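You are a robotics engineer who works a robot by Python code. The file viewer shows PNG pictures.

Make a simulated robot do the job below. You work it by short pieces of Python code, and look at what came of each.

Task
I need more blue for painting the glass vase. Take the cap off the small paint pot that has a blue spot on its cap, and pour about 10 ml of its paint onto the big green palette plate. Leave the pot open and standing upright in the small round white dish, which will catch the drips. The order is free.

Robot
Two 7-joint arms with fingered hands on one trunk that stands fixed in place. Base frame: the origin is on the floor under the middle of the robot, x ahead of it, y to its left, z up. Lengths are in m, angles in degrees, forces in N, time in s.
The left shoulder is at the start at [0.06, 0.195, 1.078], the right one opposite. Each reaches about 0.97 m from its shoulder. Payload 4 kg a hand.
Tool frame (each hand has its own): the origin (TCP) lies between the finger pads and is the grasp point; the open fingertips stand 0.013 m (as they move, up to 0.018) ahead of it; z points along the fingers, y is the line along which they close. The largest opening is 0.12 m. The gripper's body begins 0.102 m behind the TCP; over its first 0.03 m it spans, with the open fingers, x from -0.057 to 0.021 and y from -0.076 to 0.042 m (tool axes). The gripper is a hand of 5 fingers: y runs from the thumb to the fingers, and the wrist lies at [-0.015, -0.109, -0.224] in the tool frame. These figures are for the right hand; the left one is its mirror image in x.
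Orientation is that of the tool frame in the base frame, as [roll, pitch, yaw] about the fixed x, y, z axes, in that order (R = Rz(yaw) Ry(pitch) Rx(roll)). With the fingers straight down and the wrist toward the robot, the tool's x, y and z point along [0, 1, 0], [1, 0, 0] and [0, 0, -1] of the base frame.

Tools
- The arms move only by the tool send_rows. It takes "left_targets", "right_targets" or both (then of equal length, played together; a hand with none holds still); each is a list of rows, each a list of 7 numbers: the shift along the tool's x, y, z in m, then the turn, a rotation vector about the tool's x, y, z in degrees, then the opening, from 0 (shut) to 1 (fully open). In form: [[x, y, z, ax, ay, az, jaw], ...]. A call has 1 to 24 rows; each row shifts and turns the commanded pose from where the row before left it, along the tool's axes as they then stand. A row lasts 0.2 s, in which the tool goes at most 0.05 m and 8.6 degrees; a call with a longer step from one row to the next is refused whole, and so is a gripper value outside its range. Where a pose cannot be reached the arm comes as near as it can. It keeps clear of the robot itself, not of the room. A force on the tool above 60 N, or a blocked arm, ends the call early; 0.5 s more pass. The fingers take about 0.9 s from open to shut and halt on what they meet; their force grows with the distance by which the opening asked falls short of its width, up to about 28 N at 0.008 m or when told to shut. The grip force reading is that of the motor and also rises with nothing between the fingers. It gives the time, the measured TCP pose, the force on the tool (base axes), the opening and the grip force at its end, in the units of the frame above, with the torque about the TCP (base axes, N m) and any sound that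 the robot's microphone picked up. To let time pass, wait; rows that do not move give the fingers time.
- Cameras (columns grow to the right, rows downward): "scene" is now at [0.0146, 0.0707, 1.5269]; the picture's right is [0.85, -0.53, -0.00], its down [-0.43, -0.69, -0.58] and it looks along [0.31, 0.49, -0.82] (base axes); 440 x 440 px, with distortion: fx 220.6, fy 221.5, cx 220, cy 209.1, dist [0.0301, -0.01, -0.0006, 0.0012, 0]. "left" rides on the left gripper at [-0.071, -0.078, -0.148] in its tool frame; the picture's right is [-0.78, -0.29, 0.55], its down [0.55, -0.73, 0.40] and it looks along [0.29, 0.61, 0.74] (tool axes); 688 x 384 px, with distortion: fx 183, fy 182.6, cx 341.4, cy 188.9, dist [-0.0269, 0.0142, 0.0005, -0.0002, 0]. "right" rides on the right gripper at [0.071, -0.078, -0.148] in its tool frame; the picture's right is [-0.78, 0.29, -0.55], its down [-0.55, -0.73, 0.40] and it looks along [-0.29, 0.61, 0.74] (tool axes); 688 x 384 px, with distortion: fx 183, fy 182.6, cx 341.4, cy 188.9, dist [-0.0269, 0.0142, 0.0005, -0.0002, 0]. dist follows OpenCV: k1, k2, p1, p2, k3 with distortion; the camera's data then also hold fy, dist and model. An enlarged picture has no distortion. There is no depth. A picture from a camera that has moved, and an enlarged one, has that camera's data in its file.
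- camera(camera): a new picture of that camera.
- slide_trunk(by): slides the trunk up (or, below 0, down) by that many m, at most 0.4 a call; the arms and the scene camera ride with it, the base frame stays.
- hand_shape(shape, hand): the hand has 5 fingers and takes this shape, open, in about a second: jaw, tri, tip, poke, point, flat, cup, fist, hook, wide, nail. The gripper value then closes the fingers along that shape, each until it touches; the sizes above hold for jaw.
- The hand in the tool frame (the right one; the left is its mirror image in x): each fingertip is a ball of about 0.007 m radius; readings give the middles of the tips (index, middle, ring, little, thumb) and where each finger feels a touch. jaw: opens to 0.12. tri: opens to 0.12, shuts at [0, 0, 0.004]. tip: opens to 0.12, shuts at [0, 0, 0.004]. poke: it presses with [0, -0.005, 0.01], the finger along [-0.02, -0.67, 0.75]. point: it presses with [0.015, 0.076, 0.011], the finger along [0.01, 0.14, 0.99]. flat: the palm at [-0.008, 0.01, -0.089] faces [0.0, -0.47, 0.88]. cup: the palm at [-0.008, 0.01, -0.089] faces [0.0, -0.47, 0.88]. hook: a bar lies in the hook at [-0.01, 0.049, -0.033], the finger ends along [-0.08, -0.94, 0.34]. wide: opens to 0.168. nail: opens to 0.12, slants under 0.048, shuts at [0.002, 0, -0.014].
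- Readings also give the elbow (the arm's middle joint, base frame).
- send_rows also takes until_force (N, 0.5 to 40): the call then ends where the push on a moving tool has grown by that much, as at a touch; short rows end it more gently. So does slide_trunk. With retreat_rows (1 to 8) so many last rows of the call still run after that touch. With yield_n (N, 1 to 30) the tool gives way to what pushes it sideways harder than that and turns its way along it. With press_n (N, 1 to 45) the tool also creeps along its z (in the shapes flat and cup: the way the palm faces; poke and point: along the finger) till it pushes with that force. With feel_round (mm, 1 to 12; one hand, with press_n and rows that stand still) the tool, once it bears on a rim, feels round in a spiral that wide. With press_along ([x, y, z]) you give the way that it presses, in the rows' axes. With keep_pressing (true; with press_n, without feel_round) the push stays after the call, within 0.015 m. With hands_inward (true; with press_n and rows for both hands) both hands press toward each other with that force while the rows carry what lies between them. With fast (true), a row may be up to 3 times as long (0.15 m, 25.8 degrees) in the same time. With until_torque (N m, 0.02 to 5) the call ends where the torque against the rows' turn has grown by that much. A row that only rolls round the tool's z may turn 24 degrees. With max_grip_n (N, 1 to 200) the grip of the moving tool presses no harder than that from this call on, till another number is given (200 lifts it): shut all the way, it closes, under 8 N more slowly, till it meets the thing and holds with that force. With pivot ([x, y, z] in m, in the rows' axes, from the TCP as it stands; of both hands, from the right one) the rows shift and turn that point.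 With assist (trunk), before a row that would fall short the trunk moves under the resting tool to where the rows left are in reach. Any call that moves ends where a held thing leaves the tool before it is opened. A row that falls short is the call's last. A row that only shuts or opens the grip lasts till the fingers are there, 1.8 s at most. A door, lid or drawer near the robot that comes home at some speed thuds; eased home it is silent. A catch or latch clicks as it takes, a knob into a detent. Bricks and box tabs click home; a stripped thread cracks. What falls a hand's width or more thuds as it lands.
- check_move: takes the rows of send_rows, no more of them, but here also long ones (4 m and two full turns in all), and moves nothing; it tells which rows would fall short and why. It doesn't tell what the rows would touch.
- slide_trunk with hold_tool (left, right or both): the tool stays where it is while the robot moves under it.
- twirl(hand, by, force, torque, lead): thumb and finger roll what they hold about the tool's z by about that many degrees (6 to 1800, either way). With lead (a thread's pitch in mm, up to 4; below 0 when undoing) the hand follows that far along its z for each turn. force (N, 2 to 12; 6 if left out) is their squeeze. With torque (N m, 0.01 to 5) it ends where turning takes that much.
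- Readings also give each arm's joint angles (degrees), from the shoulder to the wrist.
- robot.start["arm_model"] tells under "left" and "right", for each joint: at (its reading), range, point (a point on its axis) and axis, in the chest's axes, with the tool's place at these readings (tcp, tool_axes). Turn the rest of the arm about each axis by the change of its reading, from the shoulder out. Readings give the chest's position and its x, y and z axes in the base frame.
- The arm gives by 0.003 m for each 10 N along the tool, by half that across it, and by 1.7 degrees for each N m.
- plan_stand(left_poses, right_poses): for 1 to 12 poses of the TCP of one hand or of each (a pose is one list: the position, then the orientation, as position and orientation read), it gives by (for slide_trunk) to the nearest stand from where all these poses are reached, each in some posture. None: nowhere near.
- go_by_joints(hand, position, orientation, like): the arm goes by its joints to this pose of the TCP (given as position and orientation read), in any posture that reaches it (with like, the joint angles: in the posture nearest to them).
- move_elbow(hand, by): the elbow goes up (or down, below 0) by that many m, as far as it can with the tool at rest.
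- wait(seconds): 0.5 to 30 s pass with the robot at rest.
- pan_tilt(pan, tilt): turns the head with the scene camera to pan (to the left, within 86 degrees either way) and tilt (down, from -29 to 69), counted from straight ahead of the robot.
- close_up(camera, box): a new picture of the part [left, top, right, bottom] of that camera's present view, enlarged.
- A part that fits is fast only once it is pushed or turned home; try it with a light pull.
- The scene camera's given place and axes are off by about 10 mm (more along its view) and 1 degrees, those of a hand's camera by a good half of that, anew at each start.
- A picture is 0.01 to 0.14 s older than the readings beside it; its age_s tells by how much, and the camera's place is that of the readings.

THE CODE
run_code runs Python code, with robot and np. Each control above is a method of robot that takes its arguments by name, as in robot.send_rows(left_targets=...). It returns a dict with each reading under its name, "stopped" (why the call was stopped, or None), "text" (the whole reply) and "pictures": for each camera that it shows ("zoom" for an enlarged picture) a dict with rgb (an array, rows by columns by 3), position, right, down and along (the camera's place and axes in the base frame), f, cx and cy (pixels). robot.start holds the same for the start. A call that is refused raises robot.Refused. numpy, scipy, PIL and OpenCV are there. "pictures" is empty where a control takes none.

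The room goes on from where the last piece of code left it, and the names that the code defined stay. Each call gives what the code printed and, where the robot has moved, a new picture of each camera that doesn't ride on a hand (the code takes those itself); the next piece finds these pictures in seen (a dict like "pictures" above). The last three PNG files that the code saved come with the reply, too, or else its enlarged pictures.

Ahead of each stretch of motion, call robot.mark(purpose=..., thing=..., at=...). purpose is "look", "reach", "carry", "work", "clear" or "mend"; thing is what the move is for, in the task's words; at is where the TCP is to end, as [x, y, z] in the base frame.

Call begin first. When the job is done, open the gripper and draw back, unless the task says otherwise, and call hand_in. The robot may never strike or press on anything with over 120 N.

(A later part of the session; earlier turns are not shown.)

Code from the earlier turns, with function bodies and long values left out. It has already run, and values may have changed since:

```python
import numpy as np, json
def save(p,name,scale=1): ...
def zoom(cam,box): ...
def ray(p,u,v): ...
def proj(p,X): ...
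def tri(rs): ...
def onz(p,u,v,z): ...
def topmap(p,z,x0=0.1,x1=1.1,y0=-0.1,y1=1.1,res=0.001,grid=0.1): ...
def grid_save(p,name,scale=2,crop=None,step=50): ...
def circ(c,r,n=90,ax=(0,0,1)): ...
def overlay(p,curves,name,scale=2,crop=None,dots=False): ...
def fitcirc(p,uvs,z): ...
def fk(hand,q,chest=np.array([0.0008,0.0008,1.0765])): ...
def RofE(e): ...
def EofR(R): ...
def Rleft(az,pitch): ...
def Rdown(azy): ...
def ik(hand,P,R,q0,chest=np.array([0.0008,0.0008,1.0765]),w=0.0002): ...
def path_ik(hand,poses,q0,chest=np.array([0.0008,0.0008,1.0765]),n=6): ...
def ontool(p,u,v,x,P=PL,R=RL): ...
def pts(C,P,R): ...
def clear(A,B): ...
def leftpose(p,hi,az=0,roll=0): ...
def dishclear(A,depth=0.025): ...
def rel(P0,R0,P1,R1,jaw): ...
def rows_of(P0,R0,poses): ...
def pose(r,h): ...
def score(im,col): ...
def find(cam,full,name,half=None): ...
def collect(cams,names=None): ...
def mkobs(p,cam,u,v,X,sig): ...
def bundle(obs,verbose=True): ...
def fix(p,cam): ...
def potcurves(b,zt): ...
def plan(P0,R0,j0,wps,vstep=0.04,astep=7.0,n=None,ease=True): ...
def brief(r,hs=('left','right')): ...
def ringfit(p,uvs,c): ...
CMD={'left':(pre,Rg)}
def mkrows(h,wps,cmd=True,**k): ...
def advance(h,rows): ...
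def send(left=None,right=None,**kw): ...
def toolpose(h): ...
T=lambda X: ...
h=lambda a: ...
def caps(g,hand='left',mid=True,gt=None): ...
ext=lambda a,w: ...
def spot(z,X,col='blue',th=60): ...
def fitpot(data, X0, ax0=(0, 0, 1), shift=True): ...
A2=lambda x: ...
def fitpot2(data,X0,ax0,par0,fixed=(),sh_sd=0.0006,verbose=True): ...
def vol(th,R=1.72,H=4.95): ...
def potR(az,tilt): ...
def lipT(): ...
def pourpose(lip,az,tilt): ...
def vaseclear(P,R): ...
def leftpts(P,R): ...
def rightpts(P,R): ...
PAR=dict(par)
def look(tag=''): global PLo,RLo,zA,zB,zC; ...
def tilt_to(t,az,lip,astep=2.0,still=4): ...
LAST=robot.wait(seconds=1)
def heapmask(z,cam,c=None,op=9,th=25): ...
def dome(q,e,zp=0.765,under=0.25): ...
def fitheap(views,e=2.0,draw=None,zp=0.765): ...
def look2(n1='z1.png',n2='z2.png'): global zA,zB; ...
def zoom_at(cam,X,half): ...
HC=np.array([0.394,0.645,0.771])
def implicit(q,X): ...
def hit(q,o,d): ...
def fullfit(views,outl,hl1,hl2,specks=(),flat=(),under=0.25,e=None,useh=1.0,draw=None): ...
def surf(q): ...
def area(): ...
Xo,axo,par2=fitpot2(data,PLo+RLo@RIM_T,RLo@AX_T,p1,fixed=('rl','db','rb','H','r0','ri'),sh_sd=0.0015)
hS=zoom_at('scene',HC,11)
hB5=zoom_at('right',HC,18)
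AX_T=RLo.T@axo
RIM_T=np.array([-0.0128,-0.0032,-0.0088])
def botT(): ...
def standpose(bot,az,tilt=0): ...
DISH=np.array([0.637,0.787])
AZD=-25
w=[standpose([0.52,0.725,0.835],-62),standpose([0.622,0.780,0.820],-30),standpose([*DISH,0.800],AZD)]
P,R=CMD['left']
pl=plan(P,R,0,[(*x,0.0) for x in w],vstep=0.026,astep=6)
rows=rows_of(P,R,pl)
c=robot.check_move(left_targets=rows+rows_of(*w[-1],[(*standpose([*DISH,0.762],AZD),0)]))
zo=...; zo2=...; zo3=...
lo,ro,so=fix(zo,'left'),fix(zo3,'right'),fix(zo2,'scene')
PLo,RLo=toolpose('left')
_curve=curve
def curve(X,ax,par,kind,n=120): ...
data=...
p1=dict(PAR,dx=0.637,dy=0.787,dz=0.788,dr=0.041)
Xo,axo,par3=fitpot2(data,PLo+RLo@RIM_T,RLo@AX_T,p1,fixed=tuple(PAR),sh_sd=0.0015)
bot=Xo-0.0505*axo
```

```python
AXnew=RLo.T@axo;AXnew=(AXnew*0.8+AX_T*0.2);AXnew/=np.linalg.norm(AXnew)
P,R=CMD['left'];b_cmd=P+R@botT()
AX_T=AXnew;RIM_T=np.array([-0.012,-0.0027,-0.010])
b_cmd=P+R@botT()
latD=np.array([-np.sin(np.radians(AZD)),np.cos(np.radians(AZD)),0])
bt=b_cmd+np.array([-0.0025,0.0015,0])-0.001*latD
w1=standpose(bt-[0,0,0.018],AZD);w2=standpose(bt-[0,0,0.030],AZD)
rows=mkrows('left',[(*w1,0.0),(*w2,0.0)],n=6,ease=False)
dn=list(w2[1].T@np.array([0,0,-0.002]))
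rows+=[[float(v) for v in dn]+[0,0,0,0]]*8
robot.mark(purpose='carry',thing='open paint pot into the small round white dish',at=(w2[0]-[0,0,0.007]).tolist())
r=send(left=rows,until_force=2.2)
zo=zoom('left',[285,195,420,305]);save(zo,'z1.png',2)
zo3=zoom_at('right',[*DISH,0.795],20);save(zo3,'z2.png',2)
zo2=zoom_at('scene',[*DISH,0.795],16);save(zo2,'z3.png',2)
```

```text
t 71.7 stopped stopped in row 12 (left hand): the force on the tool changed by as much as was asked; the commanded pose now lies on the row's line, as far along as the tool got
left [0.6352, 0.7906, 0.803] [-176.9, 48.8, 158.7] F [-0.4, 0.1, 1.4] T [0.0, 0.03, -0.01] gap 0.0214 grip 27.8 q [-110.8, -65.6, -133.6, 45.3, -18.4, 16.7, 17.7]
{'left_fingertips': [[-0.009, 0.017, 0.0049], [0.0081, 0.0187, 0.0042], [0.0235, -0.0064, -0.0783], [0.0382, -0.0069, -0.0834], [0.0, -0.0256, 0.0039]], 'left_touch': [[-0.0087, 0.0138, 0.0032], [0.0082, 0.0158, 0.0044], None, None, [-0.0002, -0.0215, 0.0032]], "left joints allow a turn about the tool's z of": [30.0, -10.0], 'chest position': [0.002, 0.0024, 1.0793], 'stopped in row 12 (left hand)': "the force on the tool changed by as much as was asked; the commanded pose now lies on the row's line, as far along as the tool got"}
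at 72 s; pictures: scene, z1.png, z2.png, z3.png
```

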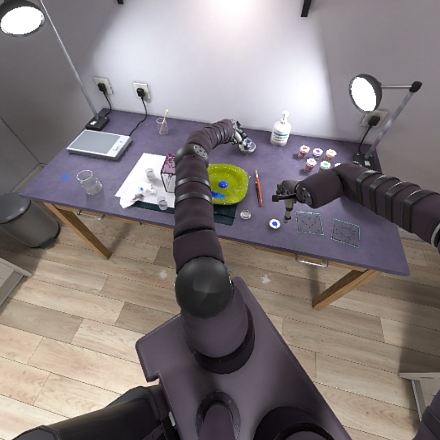

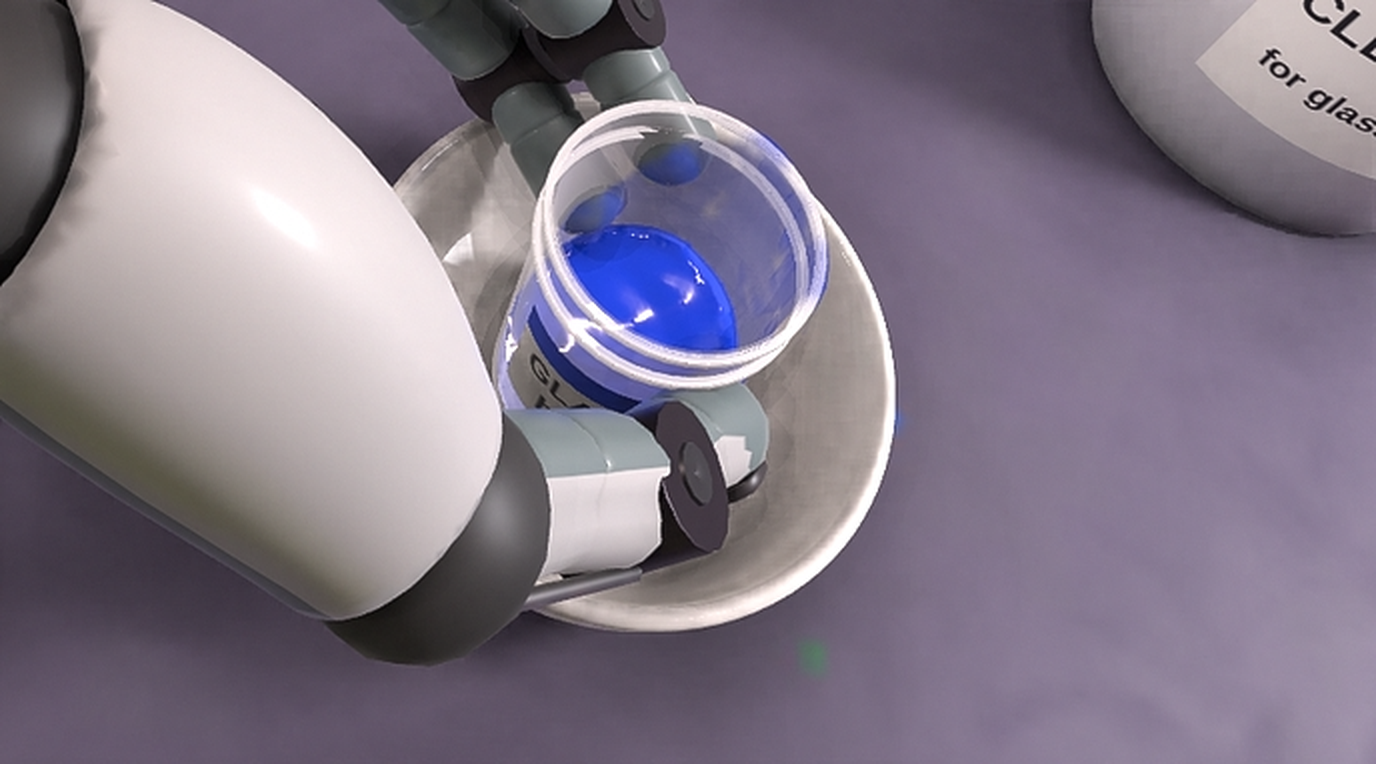

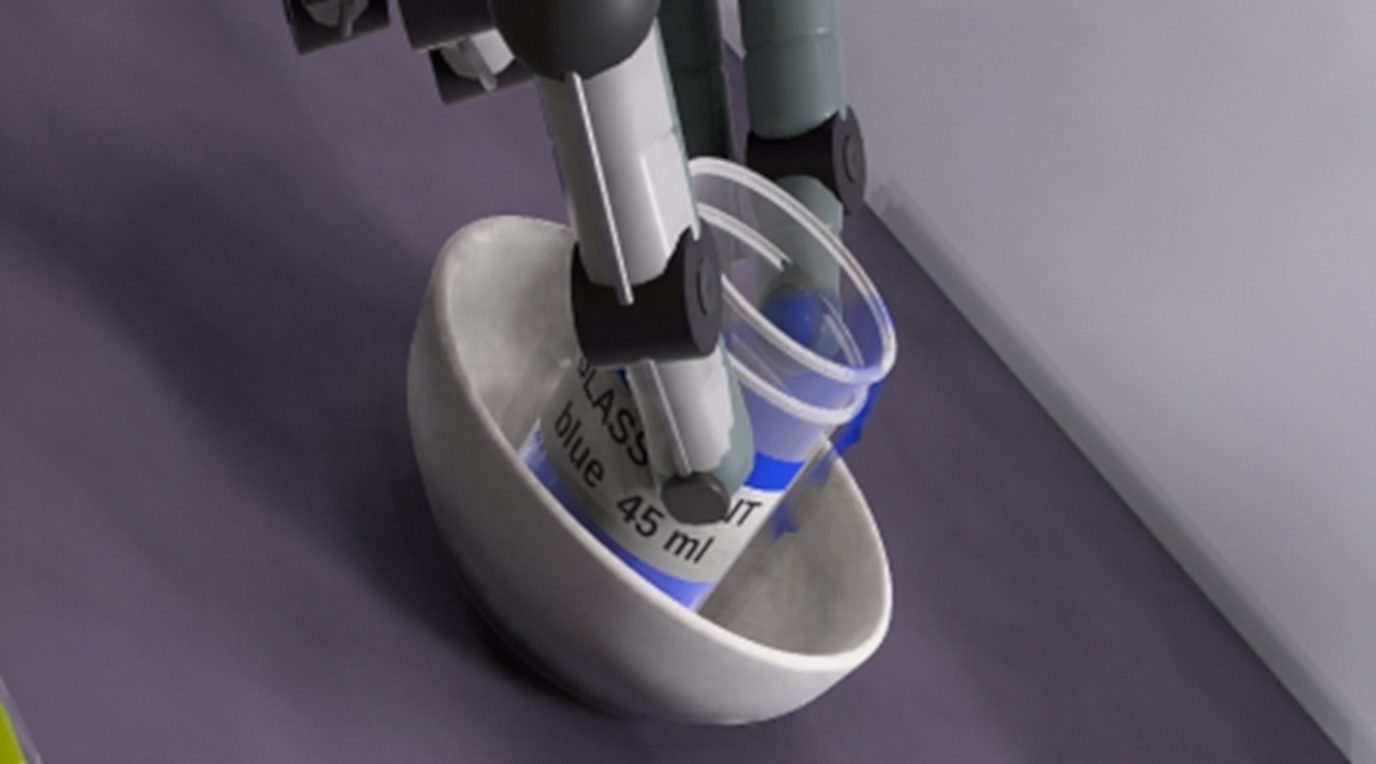

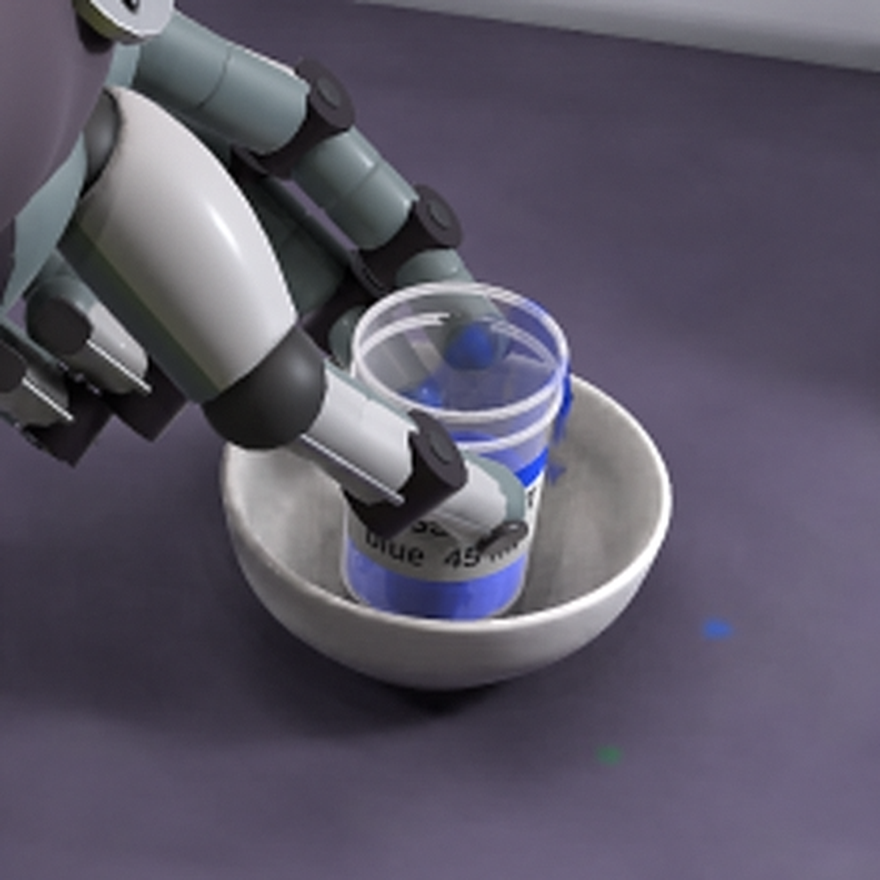

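```python
CMD['left']=pose(LAST,'left')
robot.mark(purpose='clear',thing='open paint pot in the dish',at=CMD['left'][0].tolist())
r=send(left=[[0,0,0,0,0,0,0.29],[0,-0.001,0,0,0,0,0.34],[0,-0.001,-0.001,0,0,0,0.39],[0,0,0,0,0,0,0.39]])
zo=zoom('left',[285,195,420,305]);save(zo,'z1.png',2)
zo2=zoom_at('scene',[*DISH,0.795],16);save(zo2,'z3.png',2)
```

```text
t 73.9 stopped None
left [0.6336, 0.7877, 0.8027] [-176.8, 48.8, 158.8] F [0.0, -0.1, 0.9] T [0.08, -0.04, -0.01] gap 0.0488 grip 0.0 q [-110.5, -65.0, -133.8, 46.5, -18.1, 16.1, 17.8]
{'left_fingertips': [[-0.0092, 0.0296, 0.0062], [0.0091, 0.0317, 0.0056], [0.024, -0.0113, -0.0658], [0.0377, -0.0101, -0.0734], [0.0004, -0.031, 0.0026]], 'left_touch': [None, [0.0141, 0.0398, 0.0044], None, None, None], "left joints allow a turn about the tool's z of": [30.0, -10.0], 'chest position': [0.002, 0.0024, 1.0794]}
left cmd [0.6337 0.7891 0.8037] err mm [-0.1 -1.4 -1. ] deg [-0.1  0.   0. ]
at 74 s; pictures: scene, z1.png, z3.png
```

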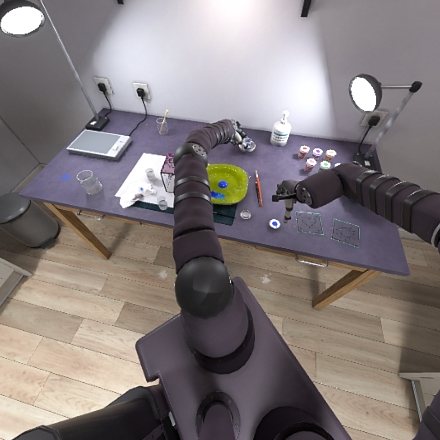

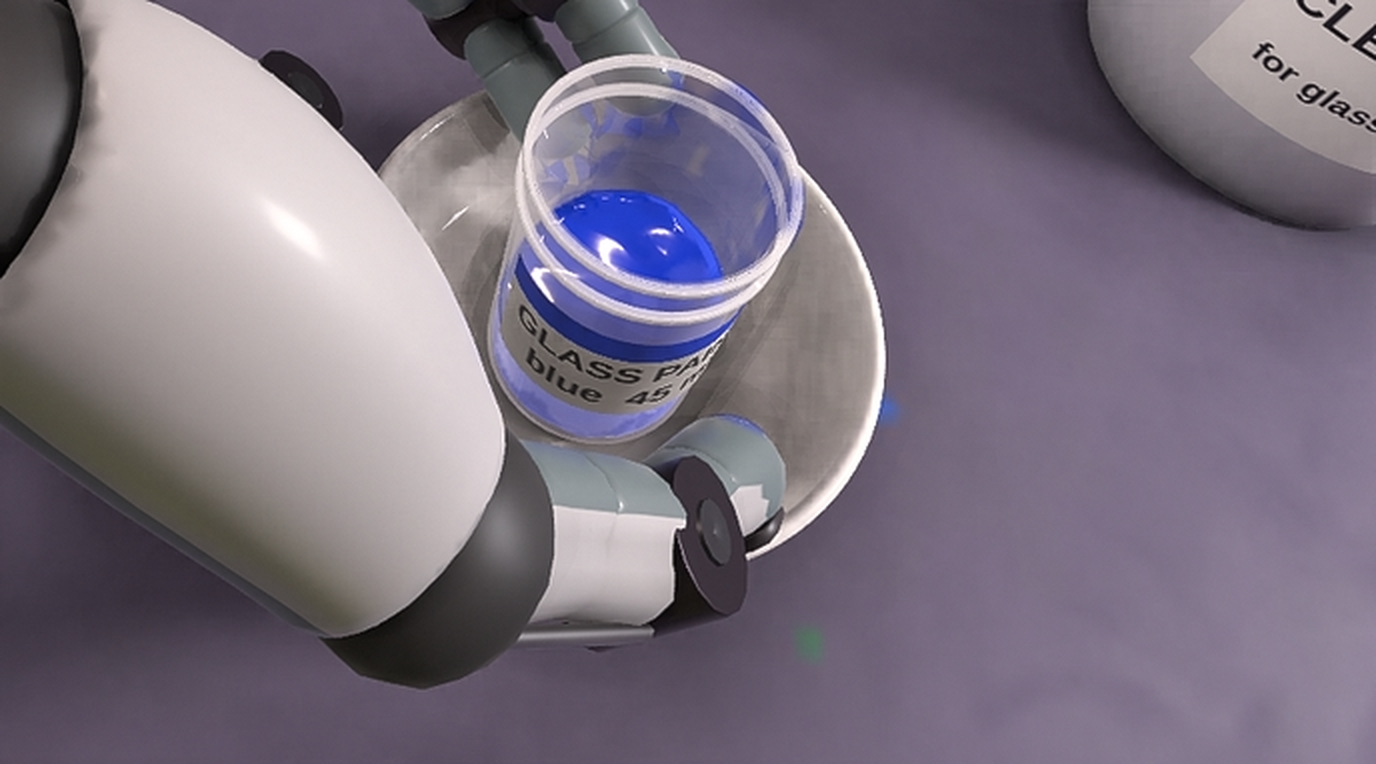

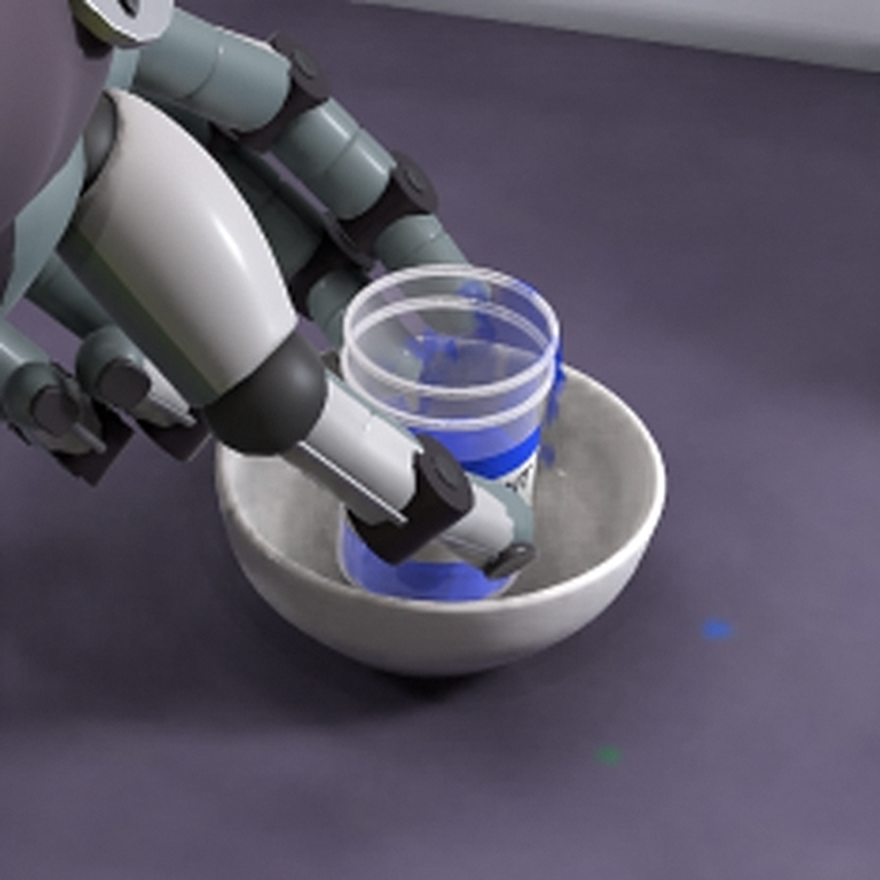

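```python
lo,so=fix(zo,'left'),fix(zo2,'scene')
PLo,RLo=toolpose('left')
data=[(lo,A2([(640,59),(585,71),(545,108),(526,175),(545,230),(595,275),(660,295),(715,291),(770,260),(798,205),(785,145),(742,92),(690,65)]),'lip'),
(lo,A2([(520,200),(540,250),(585,295),(645,317),(705,318),(610,88),(720,110),(765,165)]),'bead'),
(lo,A2([(490,320),(497,375),(530,420),(580,443),(625,440),(660,422)]),'bot'),
(lo,A2([(385,165),(420,125),(470,97),(815,185),(855,245),(880,330),(876,410),(845,485),(800,528)]),'dish'),
(so,A2([(450,267),(395,276),(355,305),(346,335),(370,372),(440,393),(500,386),(545,357),(555,325),(535,292),(495,272)]),'lip'),
(so,A2([(222,455),(222,500),(255,550),(320,587),(400,603),(480,602),(560,583),(630,540),(661,480),(645,430),(605,385)]),'dish')]
Xo,axo,par3=fitpot2(data,PLo+RLo@RIM_T,[0,0,1],p1,fixed=tuple(PAR),sh_sd=0.0015)
print('rim in tool',RLo.T@(Xo-PLo),'tilt',np.degrees(np.arccos(axo[2])))
ft=np.array(r['left_fingertips']);fD=np.array([np.cos(np.radians(AZD)),np.sin(np.radians(AZD)),0])
for i in (0,1,4):
    d=PLo+RLo@ft[i]-Xo;print(i,'fw %.4f lat %.4f up %.4f'%(d@fD,d@latD,d[2]))
```

```text
X [0.637  0.7956 0.8215] ax [-0.0129  0.0437  0.999 ] {'rl': 19.19, 'db': 6.78, 'rb': 19.08, 'H': 49.81, 'r0': 17.3, 'dl': 21.77, 'ri': 17.42, 'nx': 1.48, 'ny': 9.79, 'dx': 634.3, 'dy': 791.19, 'dz': 795.14, 'dr': 41.0} rms 2.45 shift [1.2204 2.3076 1.9796 4.034 ]
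rim in tool [-0.0123  0.0065 -0.013 ] tilt 2.61259020019484
0 fw 0.0118 lat 0.0228 up -0.0157
1 fw -0.0007 lat 0.0241 up -0.0292
4 fw 0.0044 lat -0.0381 up -0.0185
at 74 s; pictures: none, as the robot has not moved
```

```python
P,R=CMD['left'];up=np.array([0,0,1.])
seq=[(P+0.003*up+0.001*latD,R,0.39),(P+0.006*up+0.003*latD,R,0.39),(P+0.010*up+0.0055*latD,R,0.39),(P+0.016*up+0.007*latD,R,0.43),(P+0.026*up+0.007*latD-0.002*fD,R,0.52),(P+0.040*up+0.006*latD-0.008*fD,R,0.62)]
END=np.array([0.53,0.70,0.96])
seq+=plan(seq[-1][0],R,0.62,[(P+0.085*up-0.04*fD,R,0.85),(END,Rleft(-35,45),1.0)],vstep=0.032)
rows=rows_of(P,R,seq)
print(len(rows),min(vaseclear(a,b) for a,b,_ in seq),robot.check_move(left_targets=rows)['text'].split('\n')[0])
robot.mark(purpose='clear',thing='open paint pot in the dish',at=END.tolist())
r=send(left=rows)
zo3=zoom_at('right',[*DISH,0.795],20);save(zo3,'z2.png',2)
zo2=zoom_at('scene',[*DISH,0.795],16);save(zo2,'z3.png',2)
save(robot.camera(camera='left')['pictures']['left'],'z1.png',2)
```

```text
15 80 every row is in reach
t 77.7 stopped None
left [0.5305, 0.699, 0.9603] [179.9, 44.9, 145.3] F [-0.4, 0.4, 0.2] T [0.0, -0.02, -0.01] gap 0.1195 grip 0.1 q [-83.1, -36.1, -116.3, 87.9, -13.3, 15.6, 14.8]
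{'left_fingertips': [[-0.0088, 0.0668, 0.0038], [0.0078, 0.0672, 0.0052], [0.024, -0.0113, -0.0658], [0.0377, -0.0101, -0.0734], [-0.001, -0.067, 0.0022]], "left joints allow a turn about the tool's z of": [90.0, -110.0], 'chest position': [0.0016, 0.0022, 1.0794]}
left cmd [0.53 0.7  0.96] err mm [ 0.5 -1.   0.3] deg [0.1 0.  0.4]
at 78 s; pictures: scene, z2.png, z3.png, z1.png
```

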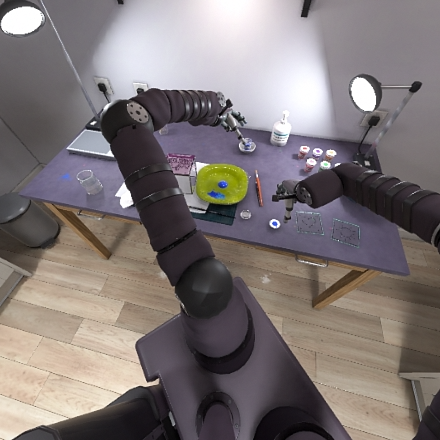

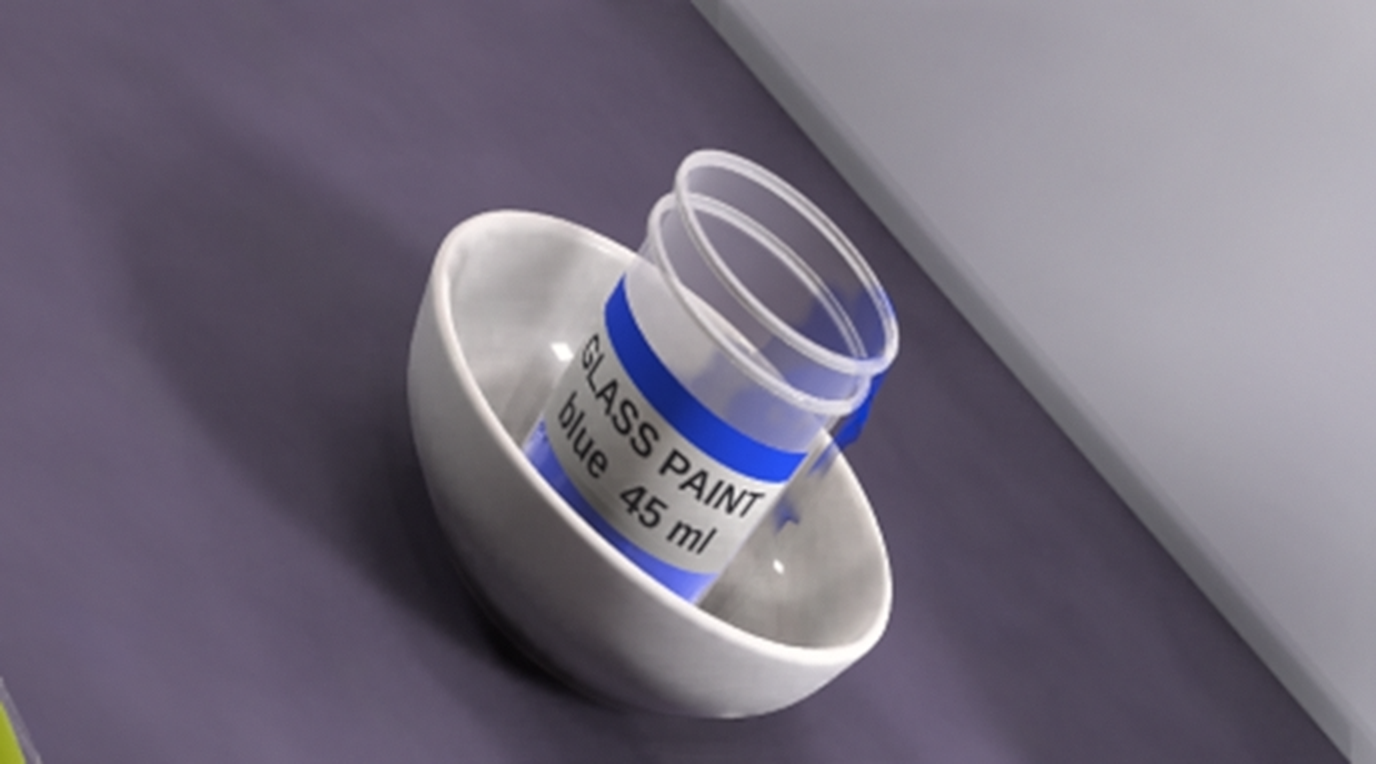

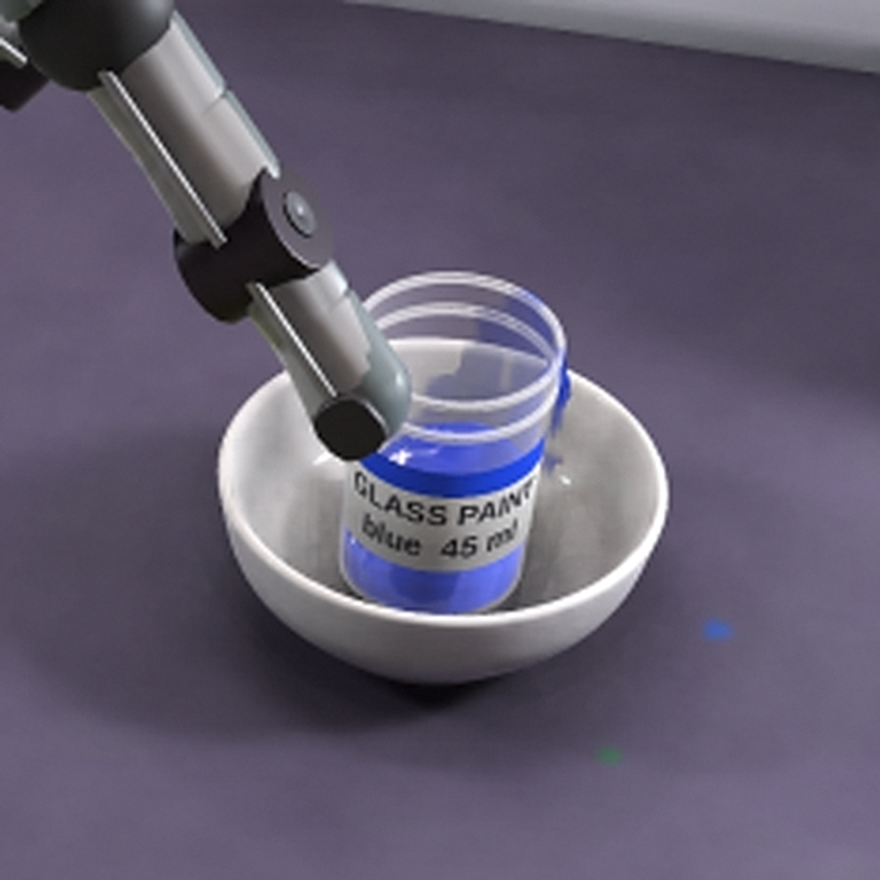

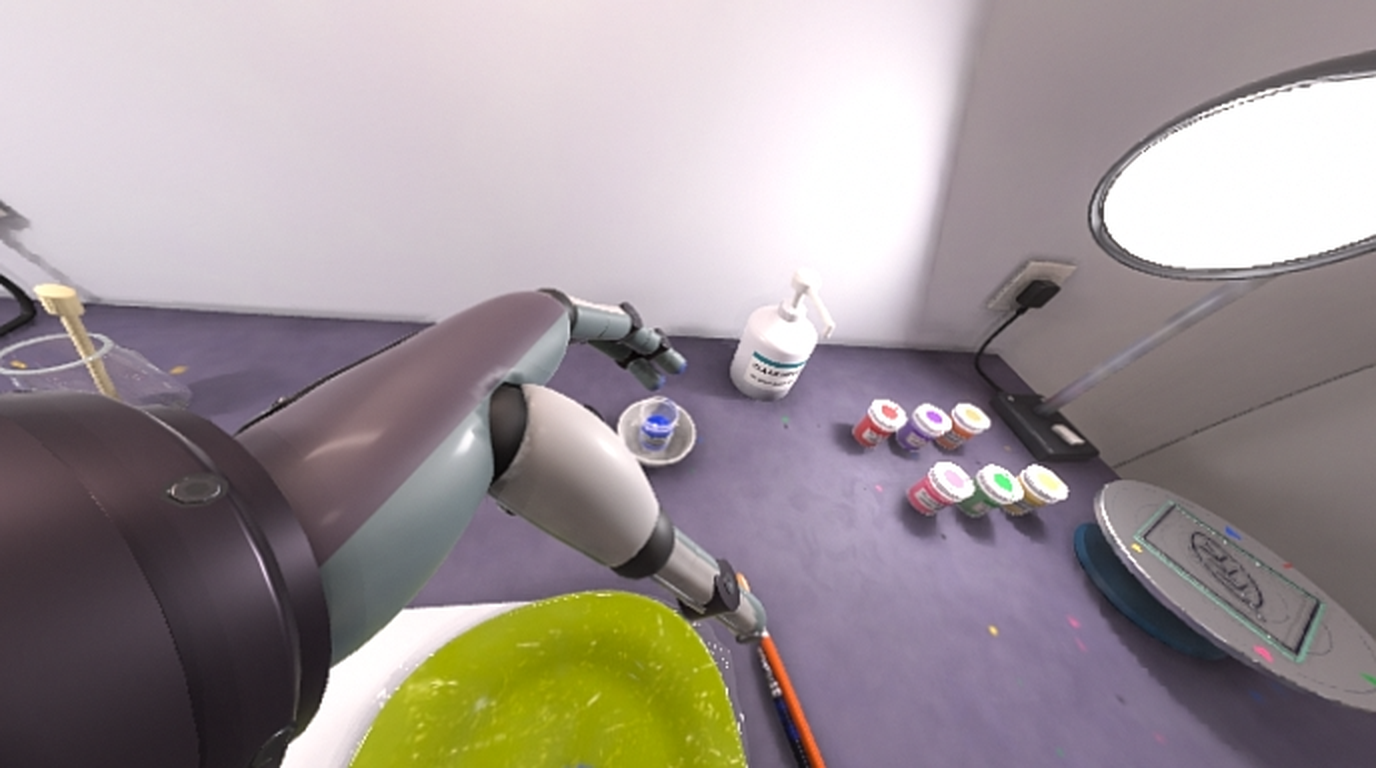

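```python
save(zoom('scene',[155,125,295,240]),'z1.png',2)
save(zoom('left',[305,190,355,240]),'z2.png',2)
save(zoom('right',[140,15,370,275]),'z3.png',2)
q5=fix(hB5,'right');qs=fix(hS,'scene')
o5=A2([(430,370),(440,310),(470,265),(515,241),(575,233),(640,242),(715,268),(795,310),(860,362),(910,425),(936,490),(936,555),(915,605),(880,634),(820,644),(750,636),(675,612),(595,572),(530,528),(472,470),(440,418)])
oS=A2([(316,478),(326,438),(360,400),(410,372),(460,364),(515,372),(565,402),(600,445),(610,490),(595,530),(550,568),(500,586),(445,589),(390,574),(345,540),(323,508)])
for un in (0.001,0.1): fullfit([q5,qs],[o5,oS],[h((857,593)),h((567,485))],[h((556,322)),h((367,471))],under=un)
```

```text
under 0.001 V 10.4 c [0.3952 0.6459] abh [21.3 21.9 11.4] e 1.79 zp 0.7650 cost 14.6 l2 [120.  34.] sh [-0.5  0.1  0.1  0.2]
under 0.1 V 11.2 c [0.3954 0.646 ] abh [21.1 21.8 12.6] e 1.62 zp 0.7644 cost 13.9 l2 [122.  33.] sh [-0.6  0.   0.1  0.2]
at 78 s; pictures: z1.png, z2.png, z3.png
```

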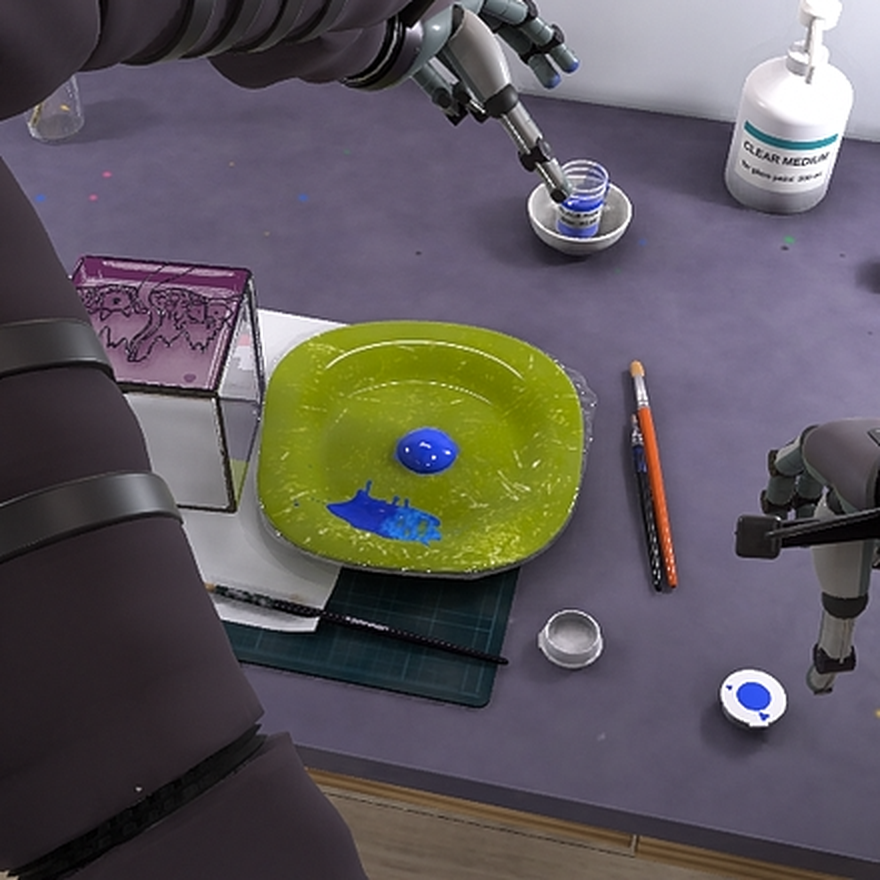

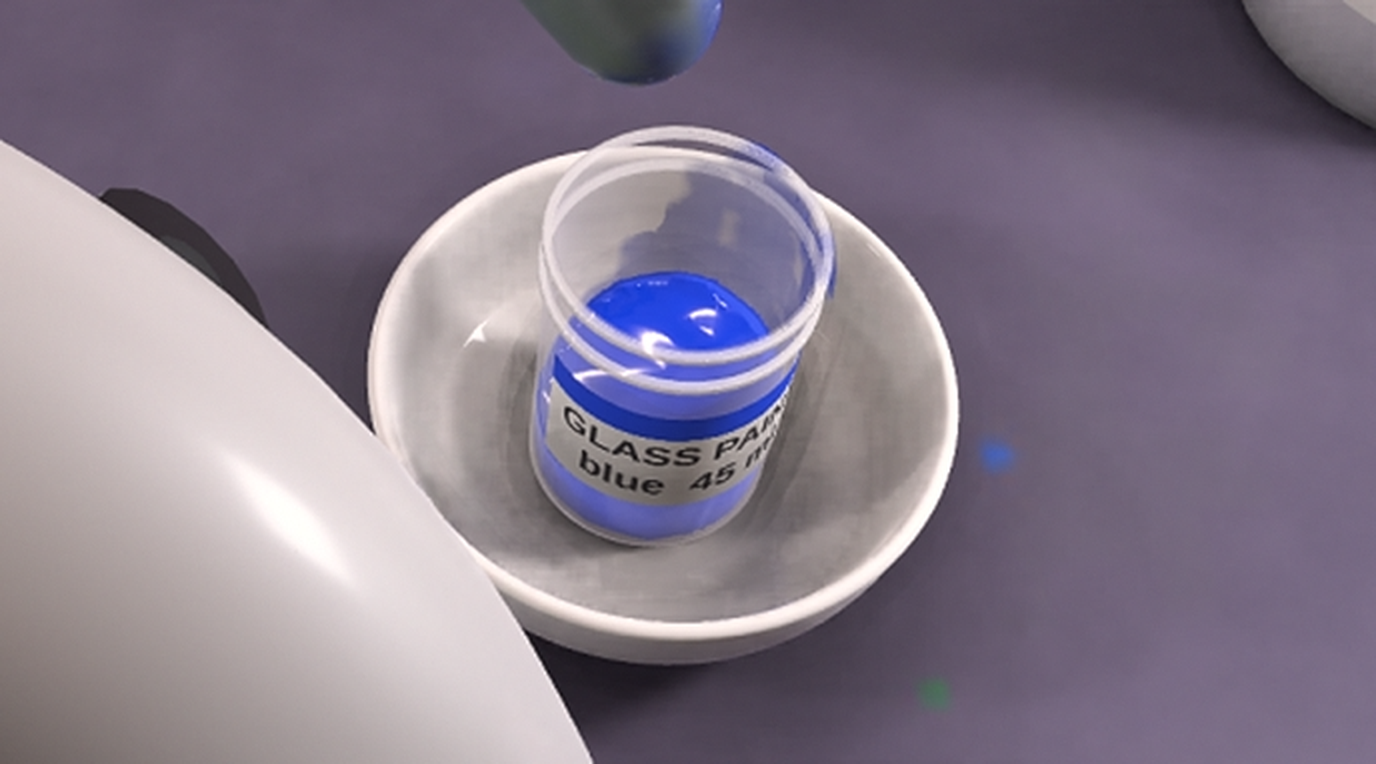

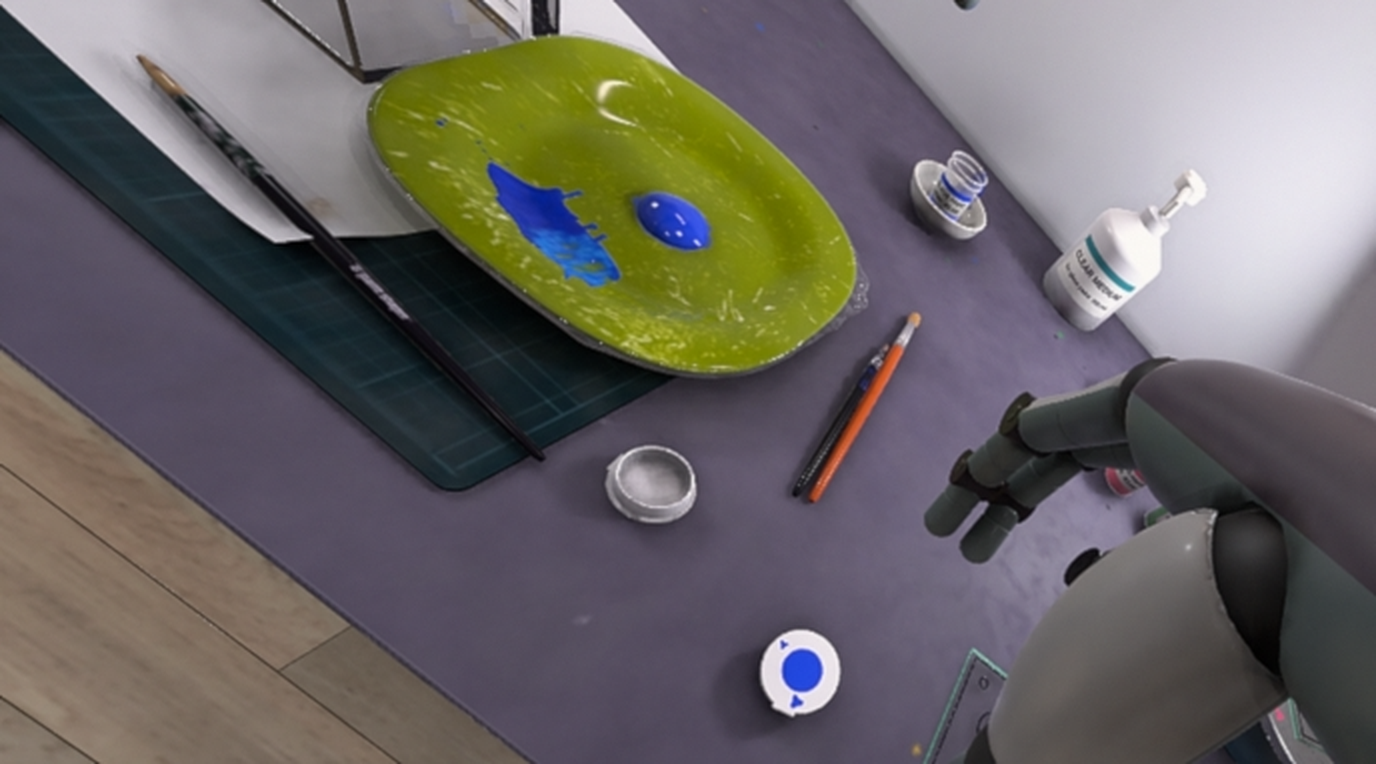

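Request:
hand_in()

```text
Handed in.
```

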